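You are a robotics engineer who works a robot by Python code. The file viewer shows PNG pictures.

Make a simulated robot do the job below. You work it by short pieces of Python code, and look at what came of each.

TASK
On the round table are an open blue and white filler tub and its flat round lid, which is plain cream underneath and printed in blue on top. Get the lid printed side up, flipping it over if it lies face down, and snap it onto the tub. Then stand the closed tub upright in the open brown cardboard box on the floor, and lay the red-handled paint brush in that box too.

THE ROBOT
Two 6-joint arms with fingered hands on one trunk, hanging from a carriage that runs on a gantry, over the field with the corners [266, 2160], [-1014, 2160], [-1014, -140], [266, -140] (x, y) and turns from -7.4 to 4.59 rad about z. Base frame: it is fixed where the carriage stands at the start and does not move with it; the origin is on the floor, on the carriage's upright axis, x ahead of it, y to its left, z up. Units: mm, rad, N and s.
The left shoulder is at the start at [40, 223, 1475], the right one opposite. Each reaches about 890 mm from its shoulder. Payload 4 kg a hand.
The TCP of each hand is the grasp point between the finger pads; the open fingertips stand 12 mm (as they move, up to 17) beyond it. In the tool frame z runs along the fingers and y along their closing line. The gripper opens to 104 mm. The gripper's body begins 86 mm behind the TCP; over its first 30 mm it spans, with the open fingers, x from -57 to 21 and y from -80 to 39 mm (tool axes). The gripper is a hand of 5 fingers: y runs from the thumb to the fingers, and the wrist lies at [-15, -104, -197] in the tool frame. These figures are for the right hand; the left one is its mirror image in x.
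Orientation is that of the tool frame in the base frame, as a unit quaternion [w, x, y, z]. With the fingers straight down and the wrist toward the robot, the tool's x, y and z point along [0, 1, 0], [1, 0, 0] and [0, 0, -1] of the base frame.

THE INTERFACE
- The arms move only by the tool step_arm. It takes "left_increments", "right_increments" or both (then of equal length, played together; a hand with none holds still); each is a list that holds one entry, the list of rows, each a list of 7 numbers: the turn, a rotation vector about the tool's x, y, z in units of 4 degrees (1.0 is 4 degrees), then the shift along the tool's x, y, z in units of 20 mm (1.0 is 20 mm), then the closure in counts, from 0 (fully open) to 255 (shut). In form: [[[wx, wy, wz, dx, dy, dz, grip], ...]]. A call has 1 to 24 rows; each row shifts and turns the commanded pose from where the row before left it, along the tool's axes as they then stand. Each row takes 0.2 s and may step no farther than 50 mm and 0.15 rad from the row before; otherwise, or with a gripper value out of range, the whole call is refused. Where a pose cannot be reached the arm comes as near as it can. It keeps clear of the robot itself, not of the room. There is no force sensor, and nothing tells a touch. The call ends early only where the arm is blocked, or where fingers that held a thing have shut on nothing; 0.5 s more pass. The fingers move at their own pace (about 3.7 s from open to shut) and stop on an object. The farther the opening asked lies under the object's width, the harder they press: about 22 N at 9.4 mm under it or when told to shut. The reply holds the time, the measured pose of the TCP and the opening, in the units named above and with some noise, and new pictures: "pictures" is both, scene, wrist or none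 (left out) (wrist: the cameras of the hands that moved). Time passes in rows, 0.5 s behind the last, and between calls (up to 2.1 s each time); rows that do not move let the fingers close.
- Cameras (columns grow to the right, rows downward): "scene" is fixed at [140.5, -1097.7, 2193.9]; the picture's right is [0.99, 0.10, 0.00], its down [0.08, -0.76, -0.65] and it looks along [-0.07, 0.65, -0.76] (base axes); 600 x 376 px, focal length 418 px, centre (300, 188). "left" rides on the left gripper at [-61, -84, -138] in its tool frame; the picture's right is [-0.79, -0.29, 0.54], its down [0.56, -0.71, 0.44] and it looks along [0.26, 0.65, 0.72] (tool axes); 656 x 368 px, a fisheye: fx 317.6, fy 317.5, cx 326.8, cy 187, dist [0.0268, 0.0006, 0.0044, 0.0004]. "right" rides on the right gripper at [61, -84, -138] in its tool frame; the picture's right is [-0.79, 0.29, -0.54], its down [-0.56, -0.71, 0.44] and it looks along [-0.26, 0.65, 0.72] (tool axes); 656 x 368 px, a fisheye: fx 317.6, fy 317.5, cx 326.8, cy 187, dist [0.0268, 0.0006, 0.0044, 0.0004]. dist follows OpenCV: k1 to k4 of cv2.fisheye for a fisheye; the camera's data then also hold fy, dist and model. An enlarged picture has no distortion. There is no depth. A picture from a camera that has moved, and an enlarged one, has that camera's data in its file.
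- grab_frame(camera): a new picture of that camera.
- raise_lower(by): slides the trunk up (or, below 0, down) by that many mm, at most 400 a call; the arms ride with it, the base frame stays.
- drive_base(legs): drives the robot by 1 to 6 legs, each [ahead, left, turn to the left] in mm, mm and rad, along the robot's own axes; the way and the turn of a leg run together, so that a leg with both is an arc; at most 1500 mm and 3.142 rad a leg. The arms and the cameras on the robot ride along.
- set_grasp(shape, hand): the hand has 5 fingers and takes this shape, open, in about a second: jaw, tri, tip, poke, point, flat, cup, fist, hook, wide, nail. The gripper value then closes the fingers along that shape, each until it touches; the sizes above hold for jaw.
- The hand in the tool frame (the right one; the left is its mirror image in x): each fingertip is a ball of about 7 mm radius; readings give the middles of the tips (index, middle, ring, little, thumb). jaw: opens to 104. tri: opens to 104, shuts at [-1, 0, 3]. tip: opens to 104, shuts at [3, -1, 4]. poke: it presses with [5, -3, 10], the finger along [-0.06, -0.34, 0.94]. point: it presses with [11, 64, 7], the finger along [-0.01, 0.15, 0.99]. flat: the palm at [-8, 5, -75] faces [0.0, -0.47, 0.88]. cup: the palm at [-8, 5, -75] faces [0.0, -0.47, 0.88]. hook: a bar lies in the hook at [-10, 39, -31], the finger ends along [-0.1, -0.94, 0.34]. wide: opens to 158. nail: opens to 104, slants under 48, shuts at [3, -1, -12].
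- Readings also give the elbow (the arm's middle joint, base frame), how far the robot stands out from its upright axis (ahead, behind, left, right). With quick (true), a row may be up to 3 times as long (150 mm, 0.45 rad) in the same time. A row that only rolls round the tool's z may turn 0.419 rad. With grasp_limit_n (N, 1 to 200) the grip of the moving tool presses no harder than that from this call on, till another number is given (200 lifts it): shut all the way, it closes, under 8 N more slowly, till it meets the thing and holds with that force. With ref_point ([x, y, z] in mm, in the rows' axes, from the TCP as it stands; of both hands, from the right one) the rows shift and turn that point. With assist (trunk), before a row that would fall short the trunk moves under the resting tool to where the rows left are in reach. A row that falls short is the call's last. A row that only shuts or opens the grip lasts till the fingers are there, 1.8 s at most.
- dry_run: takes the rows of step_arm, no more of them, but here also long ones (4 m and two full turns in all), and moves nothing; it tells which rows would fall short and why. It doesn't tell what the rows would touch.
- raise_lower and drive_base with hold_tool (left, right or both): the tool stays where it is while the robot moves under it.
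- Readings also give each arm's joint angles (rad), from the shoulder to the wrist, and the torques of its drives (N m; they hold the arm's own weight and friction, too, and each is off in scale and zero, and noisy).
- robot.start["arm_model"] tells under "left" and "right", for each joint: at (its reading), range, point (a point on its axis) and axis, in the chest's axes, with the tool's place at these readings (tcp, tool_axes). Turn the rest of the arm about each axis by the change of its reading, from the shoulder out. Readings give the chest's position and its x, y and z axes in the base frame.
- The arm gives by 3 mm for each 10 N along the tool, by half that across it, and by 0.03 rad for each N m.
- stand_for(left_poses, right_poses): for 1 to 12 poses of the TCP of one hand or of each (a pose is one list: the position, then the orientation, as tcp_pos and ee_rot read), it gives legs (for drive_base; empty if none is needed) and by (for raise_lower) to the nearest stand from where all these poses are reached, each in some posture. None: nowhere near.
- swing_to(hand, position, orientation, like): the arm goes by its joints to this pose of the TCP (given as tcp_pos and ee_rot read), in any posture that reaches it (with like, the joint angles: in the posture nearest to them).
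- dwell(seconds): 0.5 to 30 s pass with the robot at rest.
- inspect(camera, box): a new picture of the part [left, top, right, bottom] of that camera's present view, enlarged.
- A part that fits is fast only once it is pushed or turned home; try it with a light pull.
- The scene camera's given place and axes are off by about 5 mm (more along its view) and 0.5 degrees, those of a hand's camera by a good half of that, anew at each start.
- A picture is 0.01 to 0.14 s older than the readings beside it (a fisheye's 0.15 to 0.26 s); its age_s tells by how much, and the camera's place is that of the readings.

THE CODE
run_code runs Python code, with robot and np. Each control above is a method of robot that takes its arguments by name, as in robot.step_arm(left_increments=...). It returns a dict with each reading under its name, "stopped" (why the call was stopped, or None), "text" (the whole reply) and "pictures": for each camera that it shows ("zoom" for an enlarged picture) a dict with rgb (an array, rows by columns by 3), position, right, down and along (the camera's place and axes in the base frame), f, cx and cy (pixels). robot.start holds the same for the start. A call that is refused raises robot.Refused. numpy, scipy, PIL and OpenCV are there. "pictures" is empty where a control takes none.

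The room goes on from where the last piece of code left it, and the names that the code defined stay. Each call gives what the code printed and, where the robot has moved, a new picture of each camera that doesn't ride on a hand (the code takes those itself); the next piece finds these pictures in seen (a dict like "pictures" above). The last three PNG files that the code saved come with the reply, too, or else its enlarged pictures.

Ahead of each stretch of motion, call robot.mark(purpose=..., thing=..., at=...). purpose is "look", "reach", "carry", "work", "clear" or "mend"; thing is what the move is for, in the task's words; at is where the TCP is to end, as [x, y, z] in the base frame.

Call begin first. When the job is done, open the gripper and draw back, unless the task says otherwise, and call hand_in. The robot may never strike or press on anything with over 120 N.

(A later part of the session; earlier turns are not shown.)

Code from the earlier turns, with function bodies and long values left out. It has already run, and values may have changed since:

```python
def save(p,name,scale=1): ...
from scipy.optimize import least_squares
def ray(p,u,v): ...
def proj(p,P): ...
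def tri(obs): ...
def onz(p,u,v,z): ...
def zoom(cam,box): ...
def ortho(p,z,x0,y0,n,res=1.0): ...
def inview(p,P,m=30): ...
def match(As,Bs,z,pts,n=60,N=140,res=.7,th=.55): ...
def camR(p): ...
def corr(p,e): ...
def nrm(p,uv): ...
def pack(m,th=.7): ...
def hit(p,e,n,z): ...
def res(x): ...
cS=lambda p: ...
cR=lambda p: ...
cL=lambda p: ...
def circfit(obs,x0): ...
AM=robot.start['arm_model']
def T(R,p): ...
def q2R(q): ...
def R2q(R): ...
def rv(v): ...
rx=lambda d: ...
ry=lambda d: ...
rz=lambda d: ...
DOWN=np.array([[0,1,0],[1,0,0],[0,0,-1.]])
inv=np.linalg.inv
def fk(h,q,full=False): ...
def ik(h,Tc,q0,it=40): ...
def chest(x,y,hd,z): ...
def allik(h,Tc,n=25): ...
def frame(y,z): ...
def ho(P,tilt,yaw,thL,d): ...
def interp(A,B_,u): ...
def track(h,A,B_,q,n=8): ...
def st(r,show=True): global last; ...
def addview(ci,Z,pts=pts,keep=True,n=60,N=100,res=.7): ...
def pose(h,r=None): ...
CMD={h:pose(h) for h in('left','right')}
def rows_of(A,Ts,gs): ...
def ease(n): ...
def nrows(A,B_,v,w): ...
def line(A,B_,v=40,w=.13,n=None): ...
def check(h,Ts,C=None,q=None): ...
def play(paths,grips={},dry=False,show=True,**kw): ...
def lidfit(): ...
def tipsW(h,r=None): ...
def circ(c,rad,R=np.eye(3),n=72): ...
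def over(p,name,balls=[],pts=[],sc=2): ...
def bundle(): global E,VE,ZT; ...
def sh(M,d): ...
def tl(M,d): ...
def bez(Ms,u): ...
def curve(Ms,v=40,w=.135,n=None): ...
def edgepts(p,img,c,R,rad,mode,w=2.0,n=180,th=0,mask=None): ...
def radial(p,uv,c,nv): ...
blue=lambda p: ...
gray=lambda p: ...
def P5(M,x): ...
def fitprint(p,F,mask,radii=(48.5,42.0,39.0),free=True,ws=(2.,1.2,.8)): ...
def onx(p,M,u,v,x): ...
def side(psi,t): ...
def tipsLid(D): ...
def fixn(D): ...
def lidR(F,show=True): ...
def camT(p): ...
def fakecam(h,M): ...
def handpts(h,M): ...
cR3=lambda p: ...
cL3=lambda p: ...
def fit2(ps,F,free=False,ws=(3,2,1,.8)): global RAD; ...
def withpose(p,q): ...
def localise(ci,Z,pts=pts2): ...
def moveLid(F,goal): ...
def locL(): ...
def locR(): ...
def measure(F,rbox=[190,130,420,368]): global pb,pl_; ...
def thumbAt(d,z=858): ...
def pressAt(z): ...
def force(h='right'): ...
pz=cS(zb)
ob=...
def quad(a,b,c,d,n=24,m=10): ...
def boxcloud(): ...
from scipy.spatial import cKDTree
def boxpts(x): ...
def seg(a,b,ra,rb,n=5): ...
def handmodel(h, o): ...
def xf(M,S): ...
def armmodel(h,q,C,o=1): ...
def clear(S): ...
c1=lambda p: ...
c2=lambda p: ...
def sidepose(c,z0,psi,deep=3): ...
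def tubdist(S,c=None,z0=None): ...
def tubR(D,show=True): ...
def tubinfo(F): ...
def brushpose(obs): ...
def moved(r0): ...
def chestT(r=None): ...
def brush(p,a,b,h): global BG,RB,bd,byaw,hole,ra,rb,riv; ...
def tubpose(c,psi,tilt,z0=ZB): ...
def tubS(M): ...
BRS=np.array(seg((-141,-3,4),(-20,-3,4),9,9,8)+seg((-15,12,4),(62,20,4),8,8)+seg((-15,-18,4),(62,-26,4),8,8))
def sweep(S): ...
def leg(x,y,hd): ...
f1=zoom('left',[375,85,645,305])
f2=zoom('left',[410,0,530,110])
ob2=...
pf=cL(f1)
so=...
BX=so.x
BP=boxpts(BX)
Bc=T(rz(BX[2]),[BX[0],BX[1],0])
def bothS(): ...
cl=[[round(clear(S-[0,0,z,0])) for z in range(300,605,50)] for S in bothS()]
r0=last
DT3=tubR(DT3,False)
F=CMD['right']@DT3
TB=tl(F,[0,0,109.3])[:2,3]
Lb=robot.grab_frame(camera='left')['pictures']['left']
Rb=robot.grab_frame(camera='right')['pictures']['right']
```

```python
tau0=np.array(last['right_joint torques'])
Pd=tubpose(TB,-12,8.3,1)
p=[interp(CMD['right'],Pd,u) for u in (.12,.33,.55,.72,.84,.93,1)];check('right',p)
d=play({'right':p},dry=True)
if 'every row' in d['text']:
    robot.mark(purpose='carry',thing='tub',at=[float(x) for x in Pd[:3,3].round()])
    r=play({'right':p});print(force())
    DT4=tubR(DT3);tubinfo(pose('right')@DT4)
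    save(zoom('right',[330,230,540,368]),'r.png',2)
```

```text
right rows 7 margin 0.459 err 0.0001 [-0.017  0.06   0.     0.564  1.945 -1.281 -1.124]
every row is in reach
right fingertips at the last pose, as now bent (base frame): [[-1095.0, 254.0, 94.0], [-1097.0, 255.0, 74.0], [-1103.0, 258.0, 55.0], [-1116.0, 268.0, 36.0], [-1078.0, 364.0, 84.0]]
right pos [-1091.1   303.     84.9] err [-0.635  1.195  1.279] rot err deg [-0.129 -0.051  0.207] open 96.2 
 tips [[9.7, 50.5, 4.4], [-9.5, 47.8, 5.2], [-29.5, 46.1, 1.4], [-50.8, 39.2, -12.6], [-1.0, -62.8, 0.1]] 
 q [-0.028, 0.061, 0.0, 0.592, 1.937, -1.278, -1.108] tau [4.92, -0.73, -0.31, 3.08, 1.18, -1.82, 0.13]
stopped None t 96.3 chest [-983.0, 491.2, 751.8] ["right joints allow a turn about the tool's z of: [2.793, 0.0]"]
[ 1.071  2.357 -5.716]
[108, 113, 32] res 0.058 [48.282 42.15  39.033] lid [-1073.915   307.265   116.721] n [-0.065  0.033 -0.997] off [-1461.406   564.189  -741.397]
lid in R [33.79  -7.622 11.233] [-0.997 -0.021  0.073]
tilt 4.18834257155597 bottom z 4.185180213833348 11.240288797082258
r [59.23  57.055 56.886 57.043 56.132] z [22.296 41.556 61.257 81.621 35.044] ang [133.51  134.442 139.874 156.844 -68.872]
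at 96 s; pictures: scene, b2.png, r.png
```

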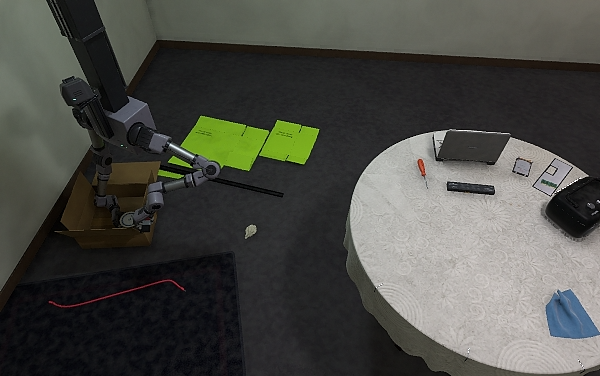

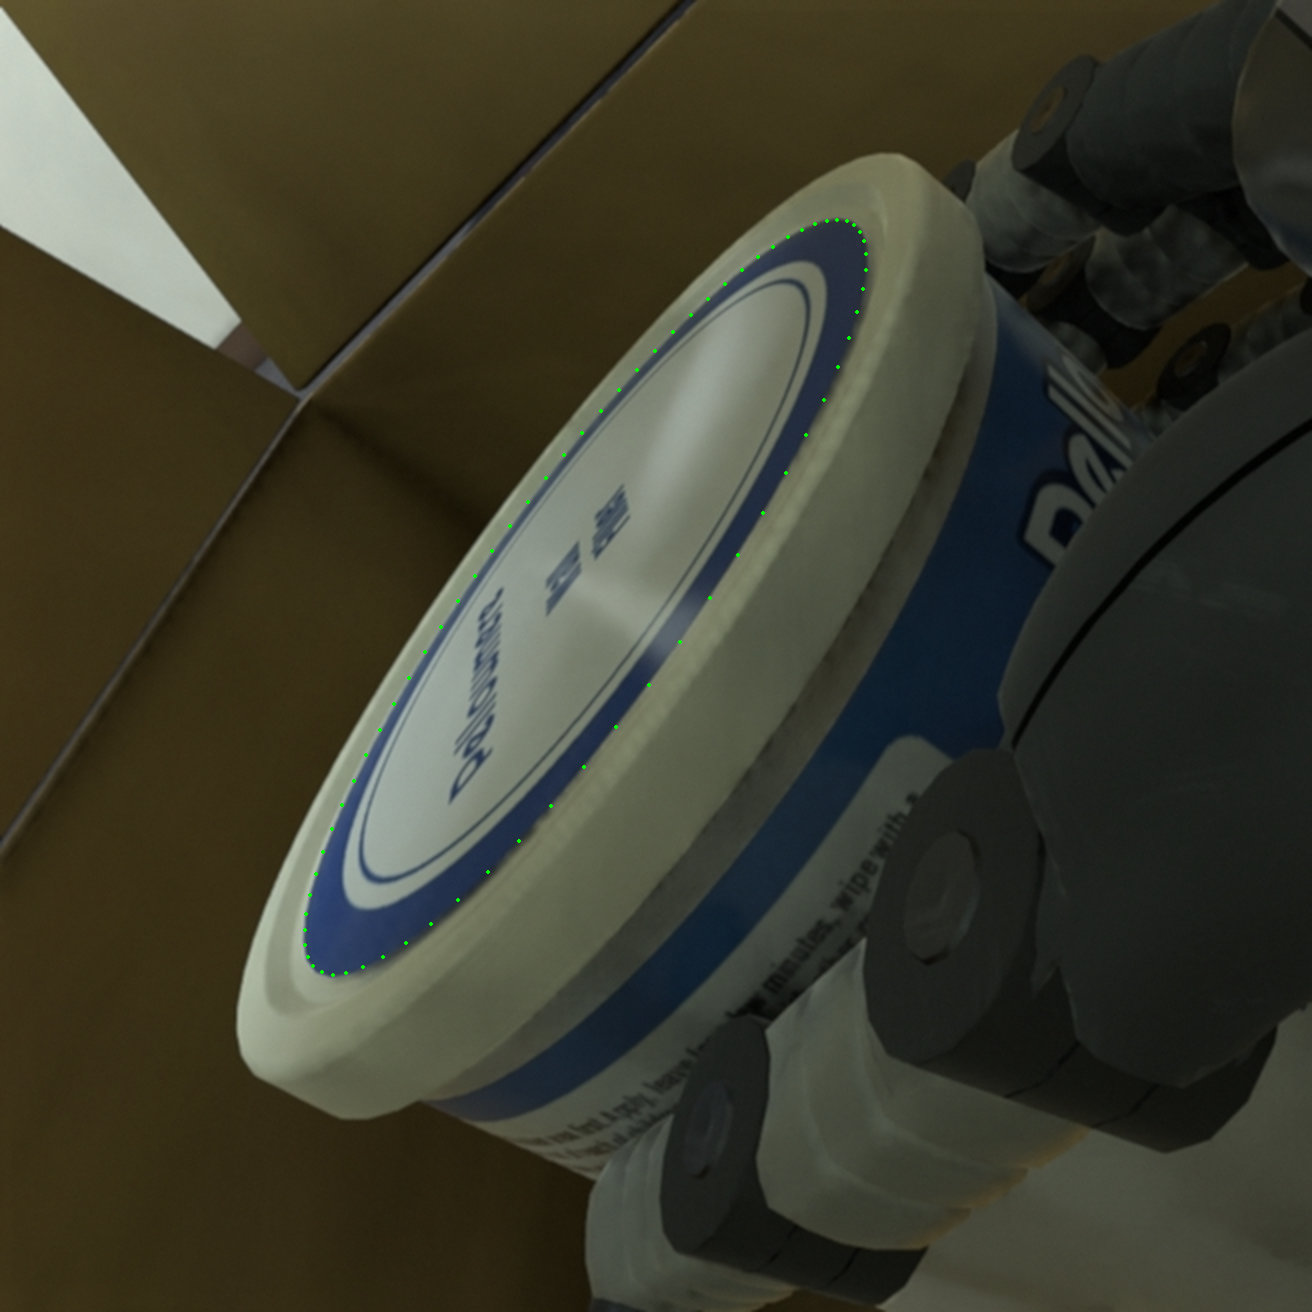

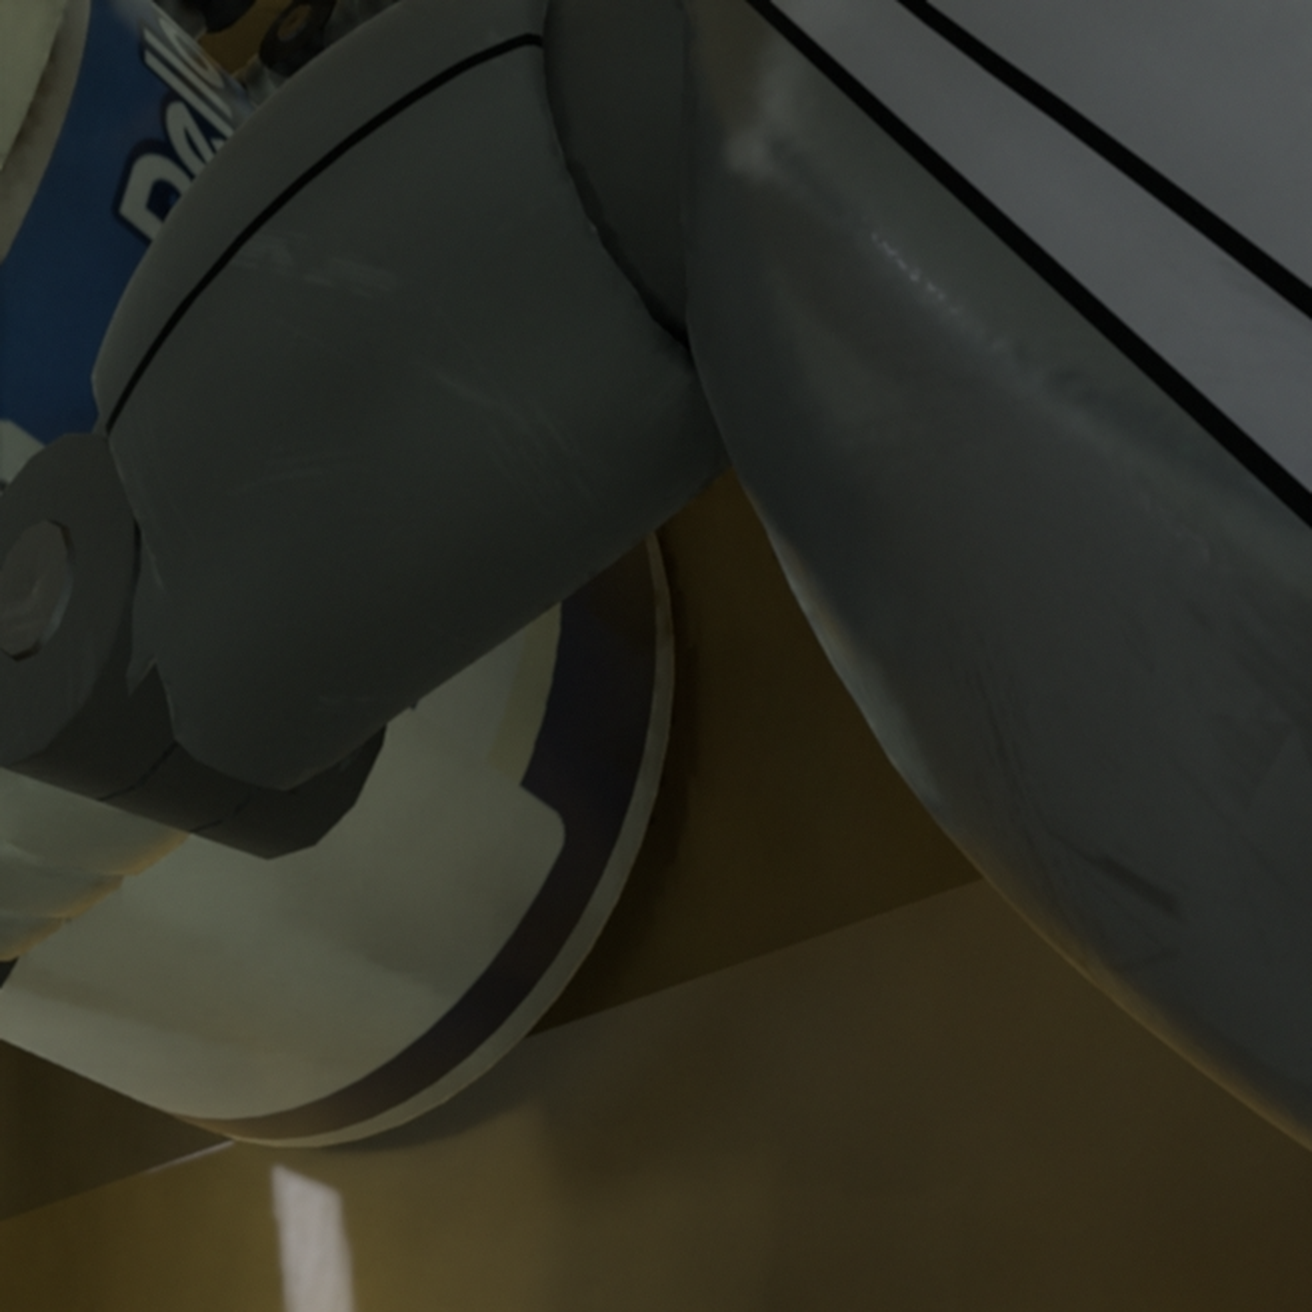

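```python
c=sh(Pd,[0,0,-3])
robot.mark(purpose='clear',thing='tub',at=[float(x) for x in c[:3,3].round()])
r=play({'right':[sh(Pd,[0,0,-1.5]),c,c,c,c]},{'right':[130,110,95,80,0]})
F=T(frame((pose('right')@DT4)[:3,1],[0,0,-1]),[-1081,311,113.5]);DT5=tubR(inv(pose('right'))@F);F=pose('right')@DT5;tubinfo(F)
Lb=robot.grab_frame(camera='left')['pictures']['left'];over(cL(Lb),'l.png',[],[np.array(list(BP.values()))])
save(zoom('scene',[60,160,180,250]),'zb.png',2)
```

```text
right pos [-1090.6   302.2    81.1] err [-0.135  0.395  0.479] rot err deg [ 0.032 -0.068  0.196] open 157.7 
 tips [[14.2, 84.5, -16.8], [-10.3, 86.0, -15.8], [-34.0, 86.2, -20.1], [-60.1, 76.9, -38.1], [1.1, -85.0, -14.9]] 
 q [0.035, 0.061, 0.0, 0.459, 1.951, -1.304, -1.175] tau [5.26, 0.92, -0.19, 1.84, 0.62, -1.04, -0.1]
stopped None t 99.2 chest [-983.0, 491.0, 751.5] ["right joints allow a turn about the tool's z of: [2.618, 0.0]"]
[131, 135, 51] res 0.066 [48.282 42.15  39.033] lid [-1078.963   308.997   112.948] n [ 0.003 -0.004 -1.   ] off [-1466.454   565.921  -745.17 ]
lid in R [32.945 -9.059  5.334] [-0.989  0.004  0.148]
tilt 0.3174309445878778 bottom z 3.381739569000638 3.9168559484243755
r [ 96.689  98.733 101.245 102.662  79.976] z [15.673 40.059 62.866 85.983 28.185] ang [139.848 141.115 145.318 158.591 -72.925]
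at 99 s; pictures: scene, b2.png, l.png, zb.png
```

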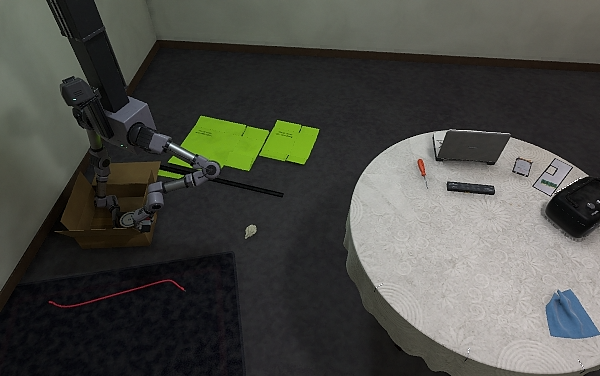

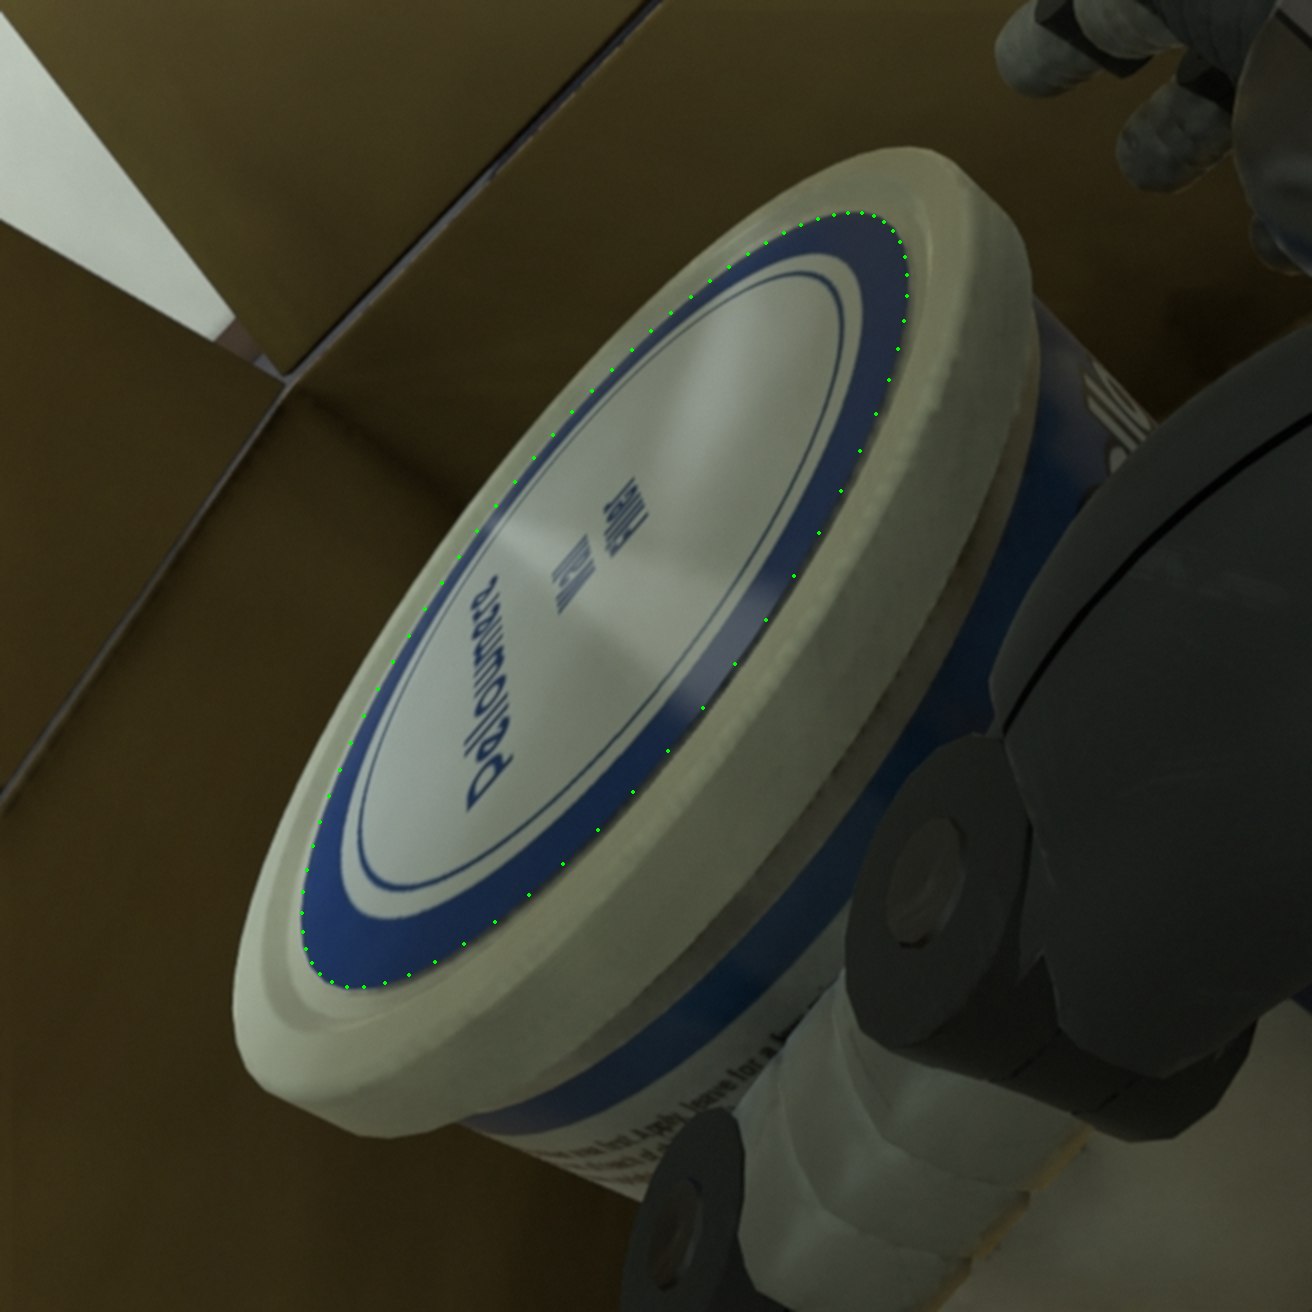

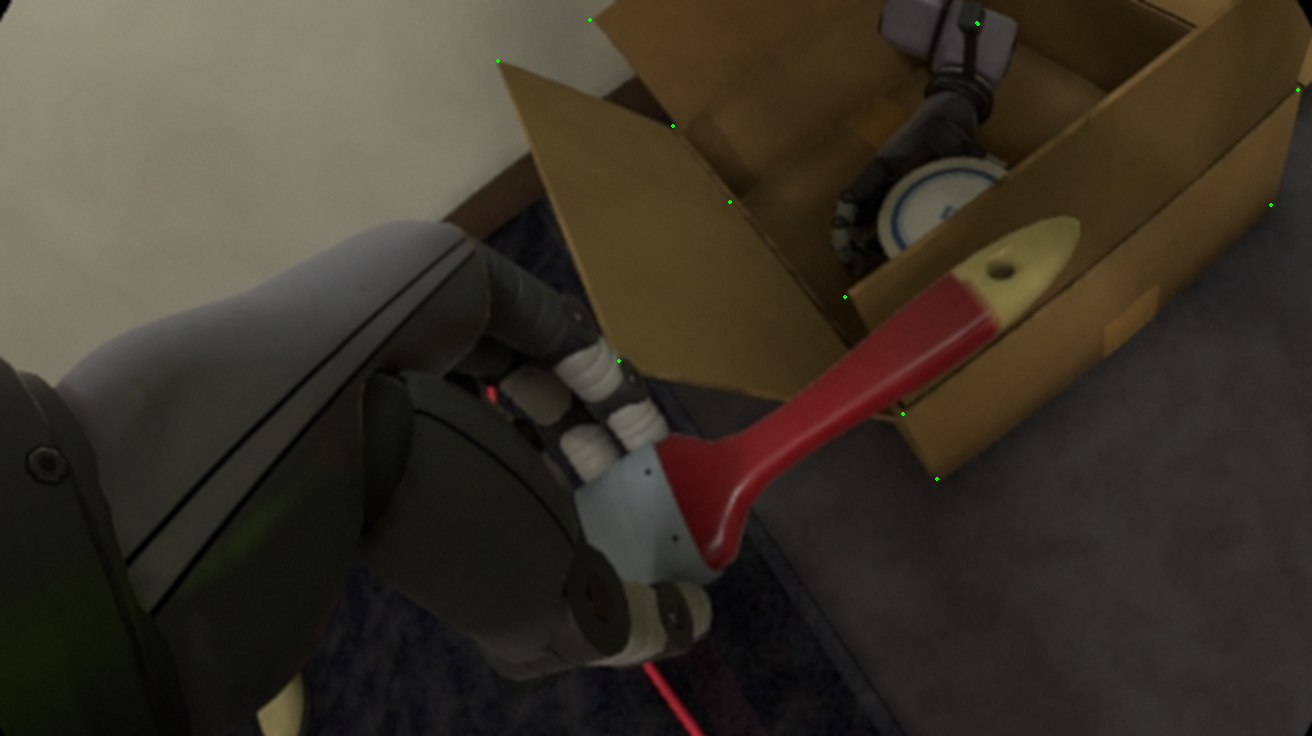

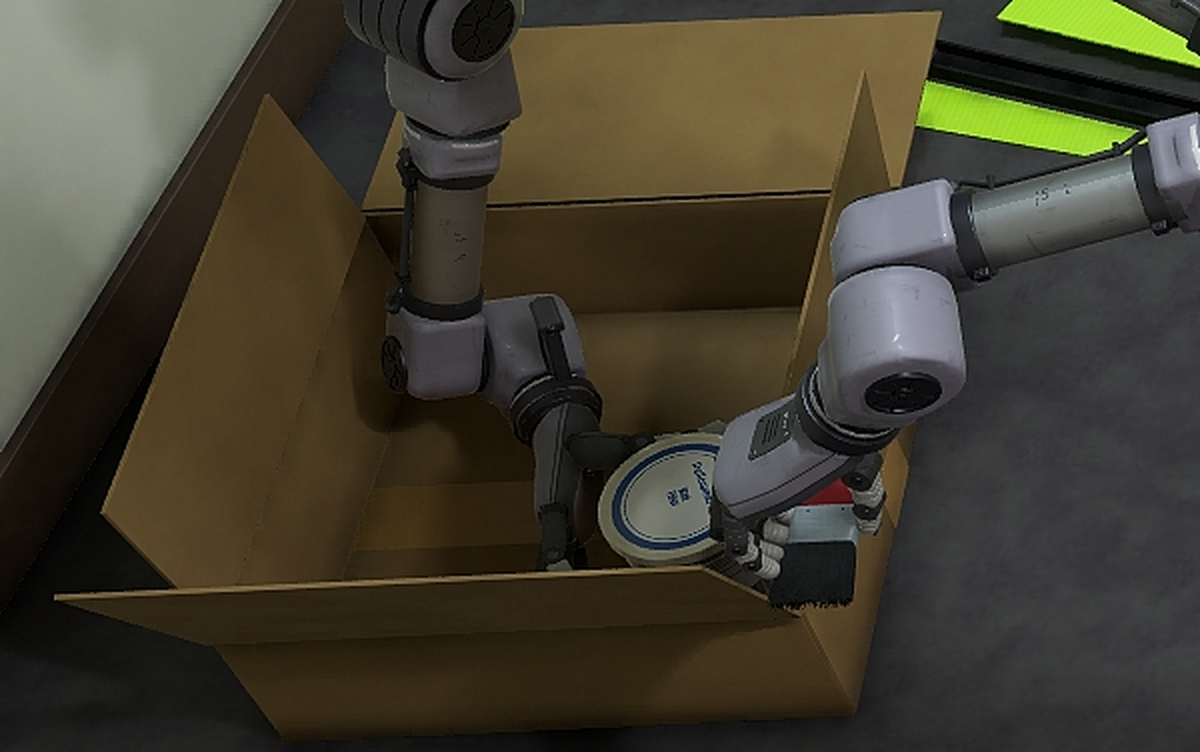

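```python
p=zoom('scene',[0,60,250,217]);save(p,'a.png')
pr=robot.grab_frame(camera='right')['pictures']['right'];save(pr,'b.png',2)
TC=np.array([-1079,309.])
M0=CMD['right'];print(M0.round(3))
def ev(h,path,C=None,q=None,o=1,v=True,extra=None):
    C=chestT() if C is None else C;q=np.array(last[h+'_joint angles'] if q is None else q);out=[]
    for M in path:
        q,e,m=ik(h,inv(C)@M,q);S=armmodel(h,q,C,o)
        if extra is not None: S=np.r_[S,xf(M,extra)]
        out.append((clear(S),tubdist(S,TC,4).min(),m,e))
        if v: print(M[:3,3].round(0),np.round(out[-1],2),q.round(2))
    return np.array(out),q
ev('right',[M0,tl(M0,[2,-4,-10]),tl(M0,[4,-8,-22]),tl(M0,[30,-8,-25]),tl(M0,[60,-8,-25]),sh(tl(M0,[0,-8,-22]),[0,0,60]),sh(tl(M0,[0,-8,-22]),[0,0,120]),sh(tl(M0,[0,-8,-22]),[0,0,200]),sh(tl(M0,[0,-8,-22]),[0,0,280])]);
```

```text
[[    0.141    -0.208     0.968 -1090.465]
 [   -0.03     -0.978    -0.206   301.805]
 [    0.99      0.       -0.144    80.621]
 [    0.        0.        0.        1.   ]]
[-1090.   302.    81.] [39.08 14.65  0.42  0.  ] [ 0.03  0.06  0.    0.46  1.96 -1.3  -1.18]
[-1099.   308.    84.] [33.72 23.54  0.48  0.  ] [-0.03  0.08  0.    0.59  1.95 -1.29 -1.11]
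[-1110.   314.    88.] [25.57 30.95  0.5   0.  ] [-0.07  0.1   0.    0.67  1.95 -1.29 -1.07]
[-1109.   314.   114.] [34.02 30.11  0.5   0.  ] [-0.23  0.1   0.    1.01  1.91 -1.22 -0.89]
[-1105.   313.   144.] [38.94 36.38  0.5   0.  ] [-0.34  0.1   0.    1.25  1.86 -1.16 -0.75]
[-1110.   314.   144.] [36.99 39.34  0.51  0.  ] [-0.33  0.11  0.    1.25  1.87 -1.17 -0.75]
[-1110.   314.   204.] [59.06 54.99  0.53  0.  ] [-0.48  0.13  0.    1.6   1.8  -1.1  -0.54]
[-1110.   314.   284.] [ 80.81 118.53   0.53   0.  ] [-0.62  0.15  0.    1.97  1.7  -1.03 -0.29]
[-1110.   314.   364.] [111.63 194.18   0.24   0.  ] [-0.72  0.19  0.    2.27  1.59 -0.98 -0.04]
at 99 s; pictures: a.png, b.png
```

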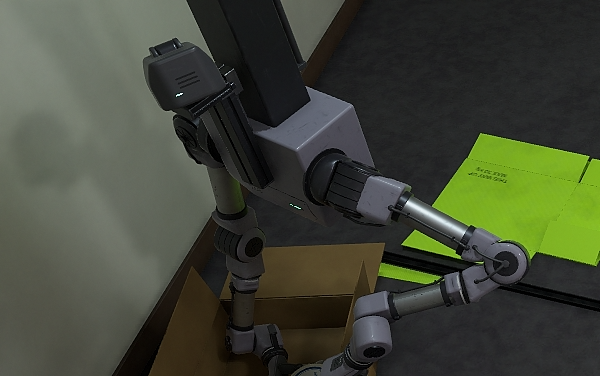

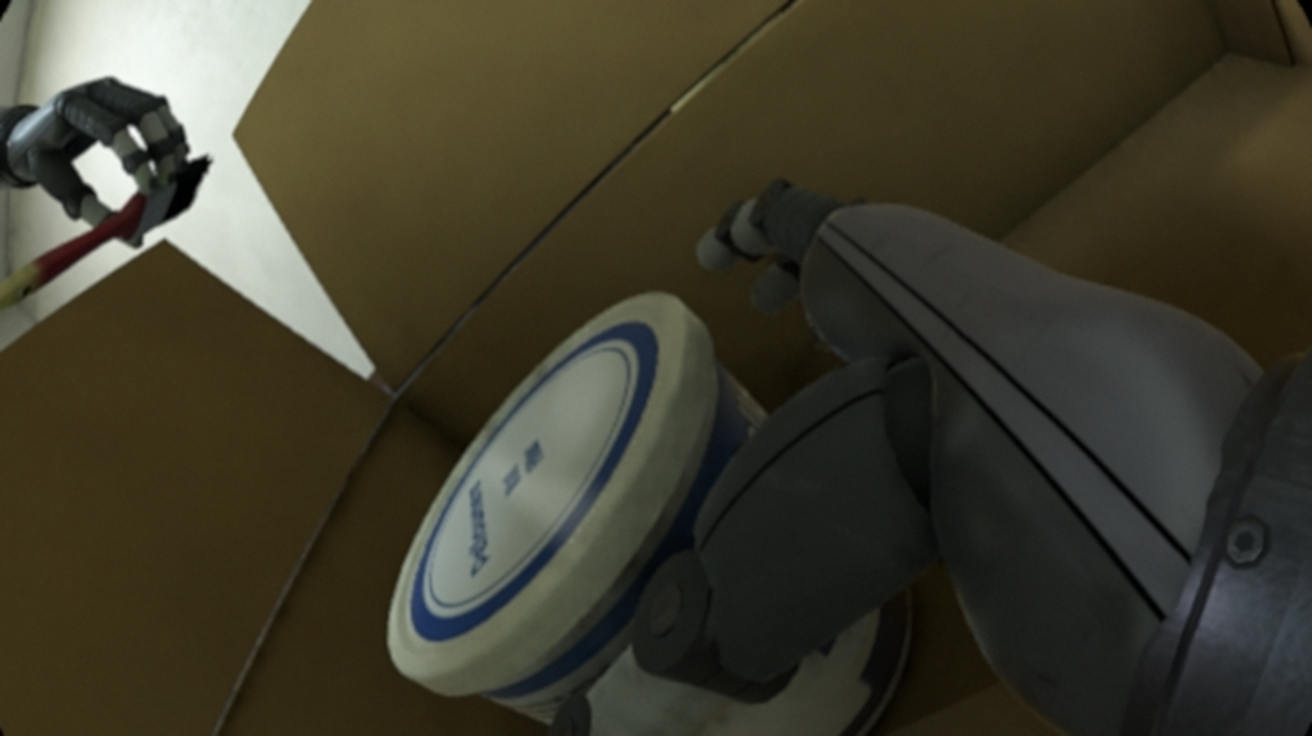

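```python
import itertools,time
t0=time.time();res=[]
qs=np.array([0.03,0.05,0,1.1,0.78,-1.08,-1.66])
print(np.array(AM['left']['range']))
for x,y,hd in itertools.product([-1000,-970,-940],[490,560,620,680,740],[-2.2,-2.4,-2.6,-2.8,-3.0]):
    C=chest(x,y,hd,752);Ci=inv(C)
    for bx,by,yaw in itertools.product([-80,-40,0,40],[50,90],[-260,-245,-230,-215,-200]):
        P=(Bc@[bx,by,0,1])[:3];P[2]=15
        M=T(rz(yaw)@DOWN,P)
        q,e,m=ik('left',Ci@M,qs,15)
        if e>2e-3 or m<.15 or q[1]<-.1: continue
        S=np.r_[armmodel('left',q,C,0),xf(M,BRS)]
        res.append((min(sweep(S),tubdist(S,TC,4).min()),m,x,y,hd,bx,by,yaw,*q))
    if time.time()-t0>100: print('cut',x,y,hd);break
res=np.array(res);print(len(res),time.time()-t0)
np.set_printoptions(linewidth=200)
print(res[np.argsort(-res[:,0])[:30]].round(2))
```

```text
[[-1.152  2.967]
 [-0.401  2.566]
 [ 0.     0.   ]
 [ 0.035  2.513]
 [-2.862  2.862]
 [-2.007  2.007]
 [-3.002  3.002]]
667 7.897675514221191
[[   41.34     0.65 -1000.     740.      -3.     -80.      50.    -260.       0.09     0.25     0.       0.95     0.96    -1.24    -1.99]
 [   41.33     0.3  -1000.     560.      -3.     -80.      50.    -260.      -0.06    -0.1      0.       1.19     0.6     -1.18    -1.79]
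 [   41.33     0.53  -970.     680.      -3.     -80.      50.    -260.       0.11     0.13     0.       0.98     0.84    -1.22    -1.91]
 [   41.33     0.54 -1000.     680.      -3.     -80.      50.    -260.       0.01     0.14     0.       1.1      0.85    -1.23    -1.89]
 [   41.33     0.51  -940.     680.      -3.     -80.      50.    -260.       0.23     0.11     0.       0.83     0.83    -1.2     -1.94]
 [   41.33     0.43 -1000.     620.      -3.     -80.      50.    -260.      -0.04     0.02     0.       1.17     0.72    -1.21    -1.83]
 [   41.33     0.42  -970.     620.      -3.     -80.      50.    -260.       0.06     0.02     0.       1.06     0.72    -1.2     -1.84]
 [   41.33     0.41  -940.     620.      -3.     -80.      50.    -260.       0.16     0.01     0.       0.93     0.72    -1.18    -1.85]
 [   40.89     0.62  -970.     740.      -3.     -80.      50.    -215.      -0.09     0.22     0.       1.18     0.95    -0.77    -1.28]
 [   40.89     0.46  -940.     740.      -2.8    -80.      50.    -215.       0.2      0.06     0.       0.89     0.81    -0.85    -1.43]
 [   40.89     0.37  -970.     680.      -2.8    -80.      50.    -215.       0.02    -0.03     0.       1.11     0.67    -0.85    -1.34]
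 [   40.89     0.48  -970.     740.      -2.8    -80.      50.    -215.       0.09     0.08     0.       1.01     0.82    -0.87    -1.41]
 [   40.89     0.33  -940.     740.      -2.6    -80.      50.    -215.       0.48    -0.07     0.       0.44     0.78    -0.78    -1.66]
 [   40.89     0.51 -1000.     740.      -2.8    -80.      50.    -215.       0.       0.11     0.       1.12     0.84    -0.88    -1.41]
 [   40.89     0.37 -1000.     740.      -2.6    -80.      50.    -215.       0.19    -0.03     0.       0.9      0.71    -0.93    -1.54]
 [   40.89     0.6   -940.     740.      -3.     -80.      50.    -215.      -0.       0.2      0.       1.09     0.93    -0.78    -1.29]
 [   40.89     0.35  -970.     740.      -2.6    -80.      50.    -215.       0.3     -0.05     0.       0.74     0.71    -0.88    -1.57]
 [   40.89     0.64 -1000.     740.      -3.     -80.      50.    -215.      -0.18     0.24     0.       1.26     0.97    -0.75    -1.28]
 [   40.89     0.39 -1000.     680.      -2.8    -80.      50.    -215.      -0.07    -0.01     0.       1.21     0.69    -0.86    -1.35]
 [   40.89     0.36  -940.     680.      -2.8    -80.      50.    -215.       0.11    -0.05     0.       1.       0.66    -0.82    -1.35]
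 [   40.52     0.4  -1000.     680.      -2.8    -80.      50.    -260.       0.2      0.       0.       0.87     0.67    -1.27    -2.01]
 [   39.83     0.63  -970.     740.      -3.     -80.      50.    -260.       0.2      0.23     0.       0.81     0.94    -1.23    -2.02]
 [   38.83     0.51 -1000.     680.      -3.     -80.      50.    -215.      -0.22     0.11     0.       1.33     0.8     -0.74    -1.21]
 [   38.69     0.39  -970.     680.      -2.8    -80.      50.    -260.       0.33    -0.01     0.       0.67     0.67    -1.21    -2.04]
 [   38.56     0.34 -1000.     620.      -3.     -80.      90.    -245.      -0.12    -0.06     0.       1.25     0.66    -1.04    -1.6 ]
 [   38.56     0.34  -970.     620.      -3.     -80.      90.    -245.      -0.03    -0.07     0.       1.17     0.65    -1.03    -1.6 ]
 [   38.56     0.33  -940.     620.      -3.     -80.      90.    -245.       0.06    -0.07     0.       1.06     0.65    -1.02    -1.6 ]
 [   38.56     0.46  -970.     680.      -3.     -80.      90.    -245.       0.       0.06     0.       1.13     0.79    -1.07    -1.64]
 [   38.56     0.47 -1000.     680.      -3.     -80.      90.    -245.      -0.09     0.07     0.       1.22     0.8     -1.07    -1.64]
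 [   38.56     0.45  -940.     680.      -3.     -80.      90.    -245.       0.1      0.05     0.       1.02     0.78    -1.05    -1.66]]
at 99 s; pictures: none, as the robot has not moved
```

```python
M0=CMD['right'];M1=tl(M0,[6,-8,-22]);M2=sh(M1,[0,0,315])
pathW=[tl(M0,[1,-2.5,-7]),tl(M0,[4,-6,-17]),tl(M0,[13,-8,-23])]+[sh(M1,[0,0,z]) for z in (26,55,94,138,182,226,264,292,309,315)]
o,qR=ev('right',pathW)
qL=np.array(last['left_joint angles']);ML=inv(chestT())@CMD['left']
L=leg(-985,720,-2.85);print(L)
def arc(L,u):
    th=L[2]*u;V=np.eye(2) if abs(th)<1e-6 else np.array([[np.sin(th),-(1-np.cos(th))],[1-np.cos(th),np.sin(th)]])/th
    return chestT()@T(rv([0,0,th]),[*(V@np.array(L[:2])*u),0])
for u in np.linspace(0,1,11):
    C=arc(L,u);SL=np.r_[armmodel('left',qL,C,0),xf(C@ML,BRS)];SR=armmodel('right',qR,C,1)
    print(C[:3,3].round(0),'L',round(clear(SL)),(C@ML)[:3,3].round(0),'R',round(clear(SR)),'minx',round((SR[:,0]-SR[:,3]).min()),'maxy',round((SR[:,1]+SR[:,3]).max()),'minz',round((SR[:,2]-SR[:,3]).min()))
play({'right':pathW},dry=True);
save(robot.grab_frame(camera='scene')['pictures']['scene'],'a.png',2)
```

```text
[-1097.   306.    83.] [35.02 21.19  0.47  0.  ] [-0.01  0.07  0.    0.54  1.95 -1.3  -1.13]
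[-1105.   311.    87.] [29.33 28.31  0.49  0.  ] [-0.06  0.09  0.    0.66  1.95 -1.28 -1.07]
[-1109.   314.    97.] [29.71 30.7   0.5   0.  ] [-0.14  0.1   0.    0.81  1.94 -1.26 -0.99]
[-1109.   314.   116.] [33.78 30.49  0.5   0.  ] [-0.23  0.1   0.    1.02  1.91 -1.21 -0.88]
[-1109.   314.   145.] [37.53 38.88  0.51  0.  ] [-0.34  0.11  0.    1.25  1.87 -1.17 -0.75]
[-1109.   314.   184.] [54.8  45.6   0.52  0.  ] [-0.44  0.12  0.    1.5   1.82 -1.12 -0.6 ]
[-1109.   314.   228.] [66.3  70.48  0.53  0.  ] [-0.53  0.13  0.    1.72  1.77 -1.08 -0.46]
[-1109.   314.   272.] [ 80.45 107.38   0.55   0.  ] [-0.61  0.15  0.    1.92  1.71 -1.04 -0.32]
[-1109.   314.   316.] [ 89.49 148.01   0.42   0.  ] [-0.67  0.16  0.    2.1   1.65 -1.01 -0.19]
[-1109.   314.   354.] [106.62 184.31   0.28   0.  ] [-0.71  0.18  0.    2.24  1.6  -0.99 -0.07]
[-1109.   314.   382.] [123.35 211.42   0.18   0.  ] [-0.74  0.19  0.    2.34  1.56 -0.98  0.02]
[-1109.   314.   399.] [134.79 227.99   0.12   0.  ] [-0.75  0.2   0.    2.39  1.54 -0.97  0.07]
[-1109.   314.   405.] [139.02 233.85   0.1    0.  ] [-0.75  0.21  0.    2.41  1.53 -0.97  0.09]
[-157.31767912920432, -176.7034379978695, -0.881]
[-983.  491.  752.] L 40 [-842.  140.  352.] R 139 minx -1339 maxy 829 minz 344
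[-992.  513.  752.] L 35 [-883.  151.  352.] R 137 minx -1350 maxy 868 minz 344
[-1000.   535.   752.] L 30 [-922.  165.  352.] R 138 minx -1357 maxy 905 minz 344
[-1005.   558.   752.] L 29 [-961.  183.  352.] R 150 minx -1359 maxy 941 minz 344
[-1008.   582.   752.] L 39 [-997.  204.  352.] R 156 minx -1357 maxy 975 minz 344
[-1010.   605.   752.] L 62 [-1032.   228.   352.] R 150 minx -1351 maxy 1006 minz 344
[-1009.   629.   752.] L 77 [-1064.   255.   352.] R 148 minx -1341 maxy 1035 minz 344
[-1006.   652.   752.] L 86 [-1094.   285.   352.] R 150 minx -1326 maxy 1061 minz 344
[-1001.   676.   752.] L 94 [-1121.   317.   352.] R 168 minx -1313 maxy 1084 minz 344
[-994.  698.  752.] L 101 [-1145.   351.   352.] R 197 minx -1309 maxy 1103 minz 344
[-985.  720.  752.] L 107 [-1166.   388.   352.] R 214 minx -1302 maxy 1120 minz 344
every row is in reach
right fingertips at the last pose, as now bent (base frame): [[-1142.0, 235.0, 422.0], [-1144.0, 235.0, 398.0], [-1152.0, 236.0, 375.0], [-1171.0, 249.0, 352.0], [-1106.0, 401.0, 409.0]]
at 99 s; pictures: scene, a.png
```

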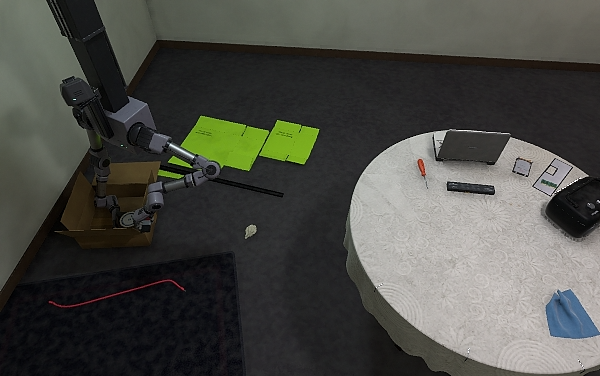

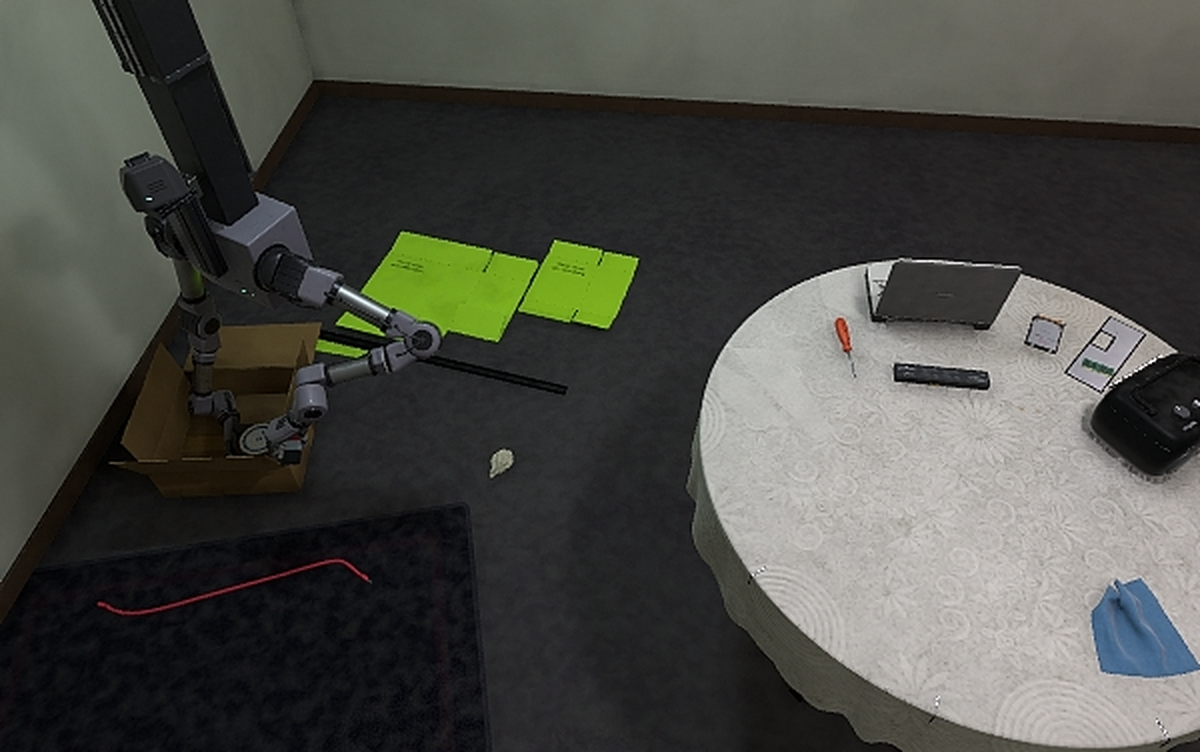

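```python
pathW=[tl(M0,[1,-2.5,-7]),tl(M0,[4,-6,-17]),tl(M0,[13,-8,-23])]+[sh(M1,[0,0,z]) for z in (26,55,94,138,182,222,253,272,280)]
robot.mark(purpose='clear',thing='closed tub',at=[float(v) for v in pathW[-1][:3,3]])
r=play({'right':pathW},{'right':0},pictures='wrist')
save(r['pictures']['right'],'b.png',2)
pl=robot.grab_frame(camera='left')['pictures']['left'];save(pl,'c.png',2)
p=zoom('scene',[40,150,200,250]);save(p,'a.png',2)
```

```text
right pos [-1107.8   315.6   369.4] err [ 1.448  1.624 -0.334] rot err deg [0.221 0.074 0.346] open 157.8 
 tips [[14.2, 84.5, -16.8], [-10.3, 86.0, -15.8], [-34.0, 86.2, -20.1], [-60.1, 76.9, -38.1], [1.1, -85.0, -14.9]] 
 q [-0.726, 0.188, 0.0, 2.295, 1.578, -0.988, -0.021] tau [-1.34, 2.14, -0.26, 6.58, 0.88, 0.13, -0.19]
stopped None t 102.1 chest [-983.2, 491.2, 751.5] ["right joints allow a turn about the tool's z of: [0.873, -1.92]"]
at 102 s; pictures: scene, b.png, c.png, a.png
```

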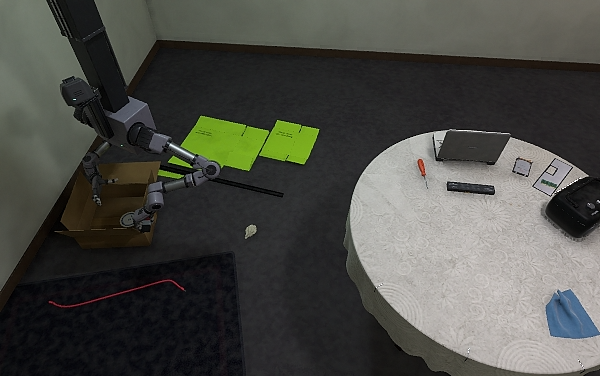

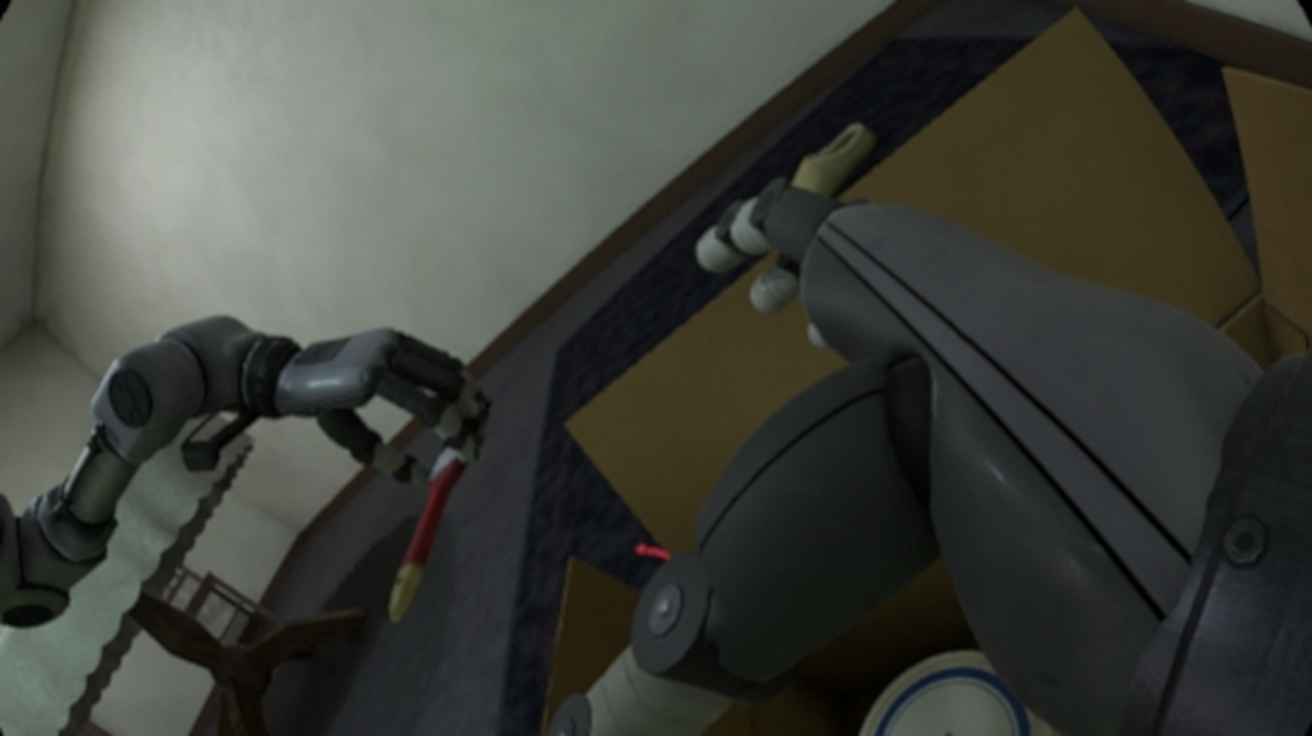

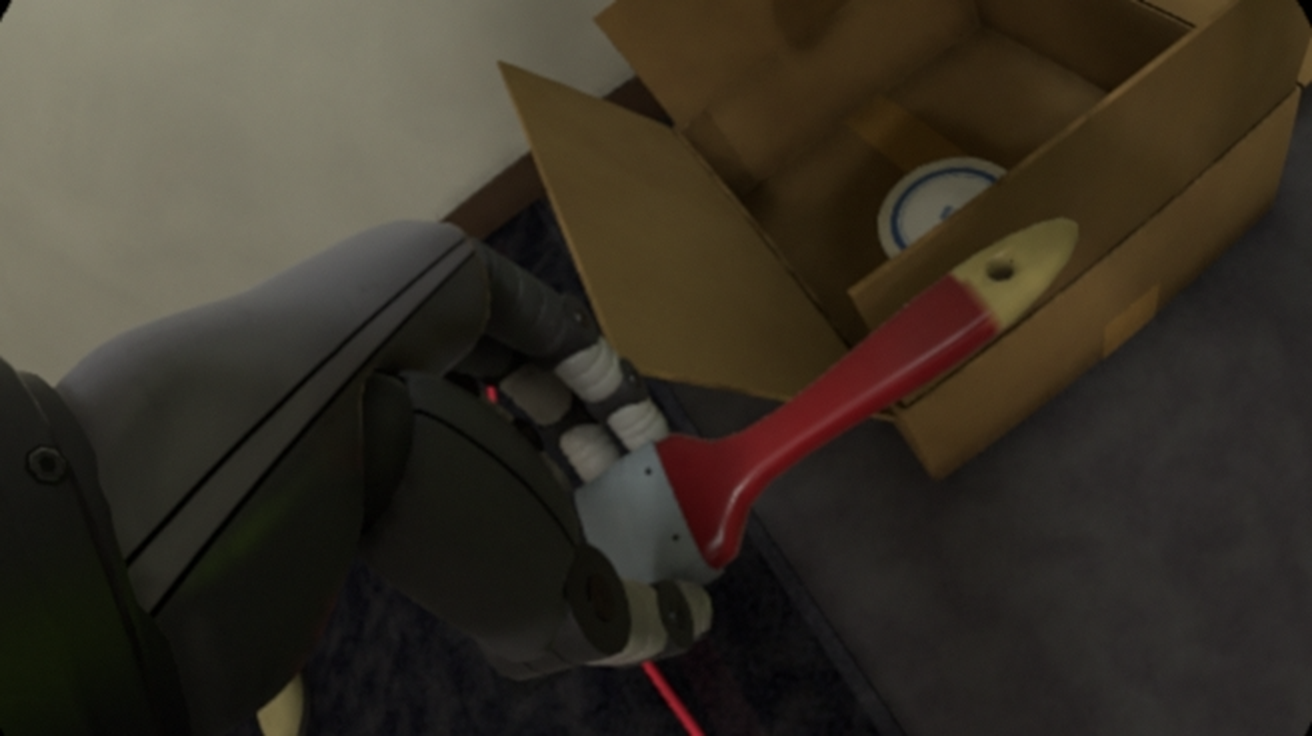

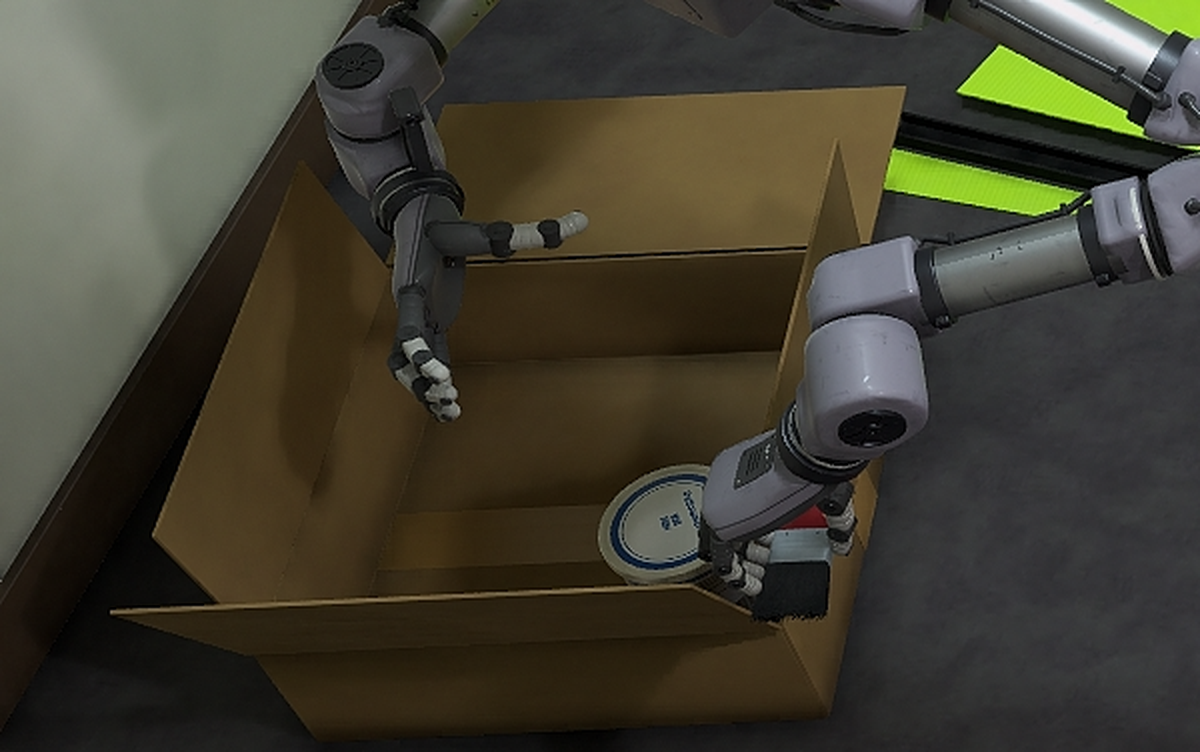

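```python
lidc=circ(np.array([*TC,112.]),57.5,np.eye(3),60)
top=BP[BP[:,2]>272][::3]
over(cS(p),'a.png',pts=[lidc,top]);over(cL(pl),'c.png',pts=[lidc,top]);over(cR(r['pictures']['right']),'b.png',pts=[lidc,top,xf(pose('left'),BRS)[:,:3]])
qR=np.array(last['right_joint angles']);qL=np.array(last['left_joint angles']);ML=inv(chestT())@CMD['left']
L=leg(-972,725,-2.87);print(L)
for u in np.linspace(0,1,11):
    C=arc(L,u);SL=np.r_[armmodel('left',qL,C,0),xf(C@ML,BRS)];SR=armmodel('right',qR,C,1)
    print(C[:3,3].round(0),'L',round(clear(SL)),(C@ML)[:3,3].round(0),'R',round(clear(SR)),'minx',round((SR[:,0]-SR[:,3]).min()),'maxy',round((SR[:,1]+SR[:,3]).max()),'minz',round((SR[:,2]-SR[:,3]).min()))
```

```text
Traceback (most recent call last):
  File "code80", line 2, in <module>
    top=BP[BP[:,2]>272][::3]
           ~~^^^^^
KeyError: (slice(None, None, None), 2)
at 102 s; pictures: none, as the robot has not moved
```

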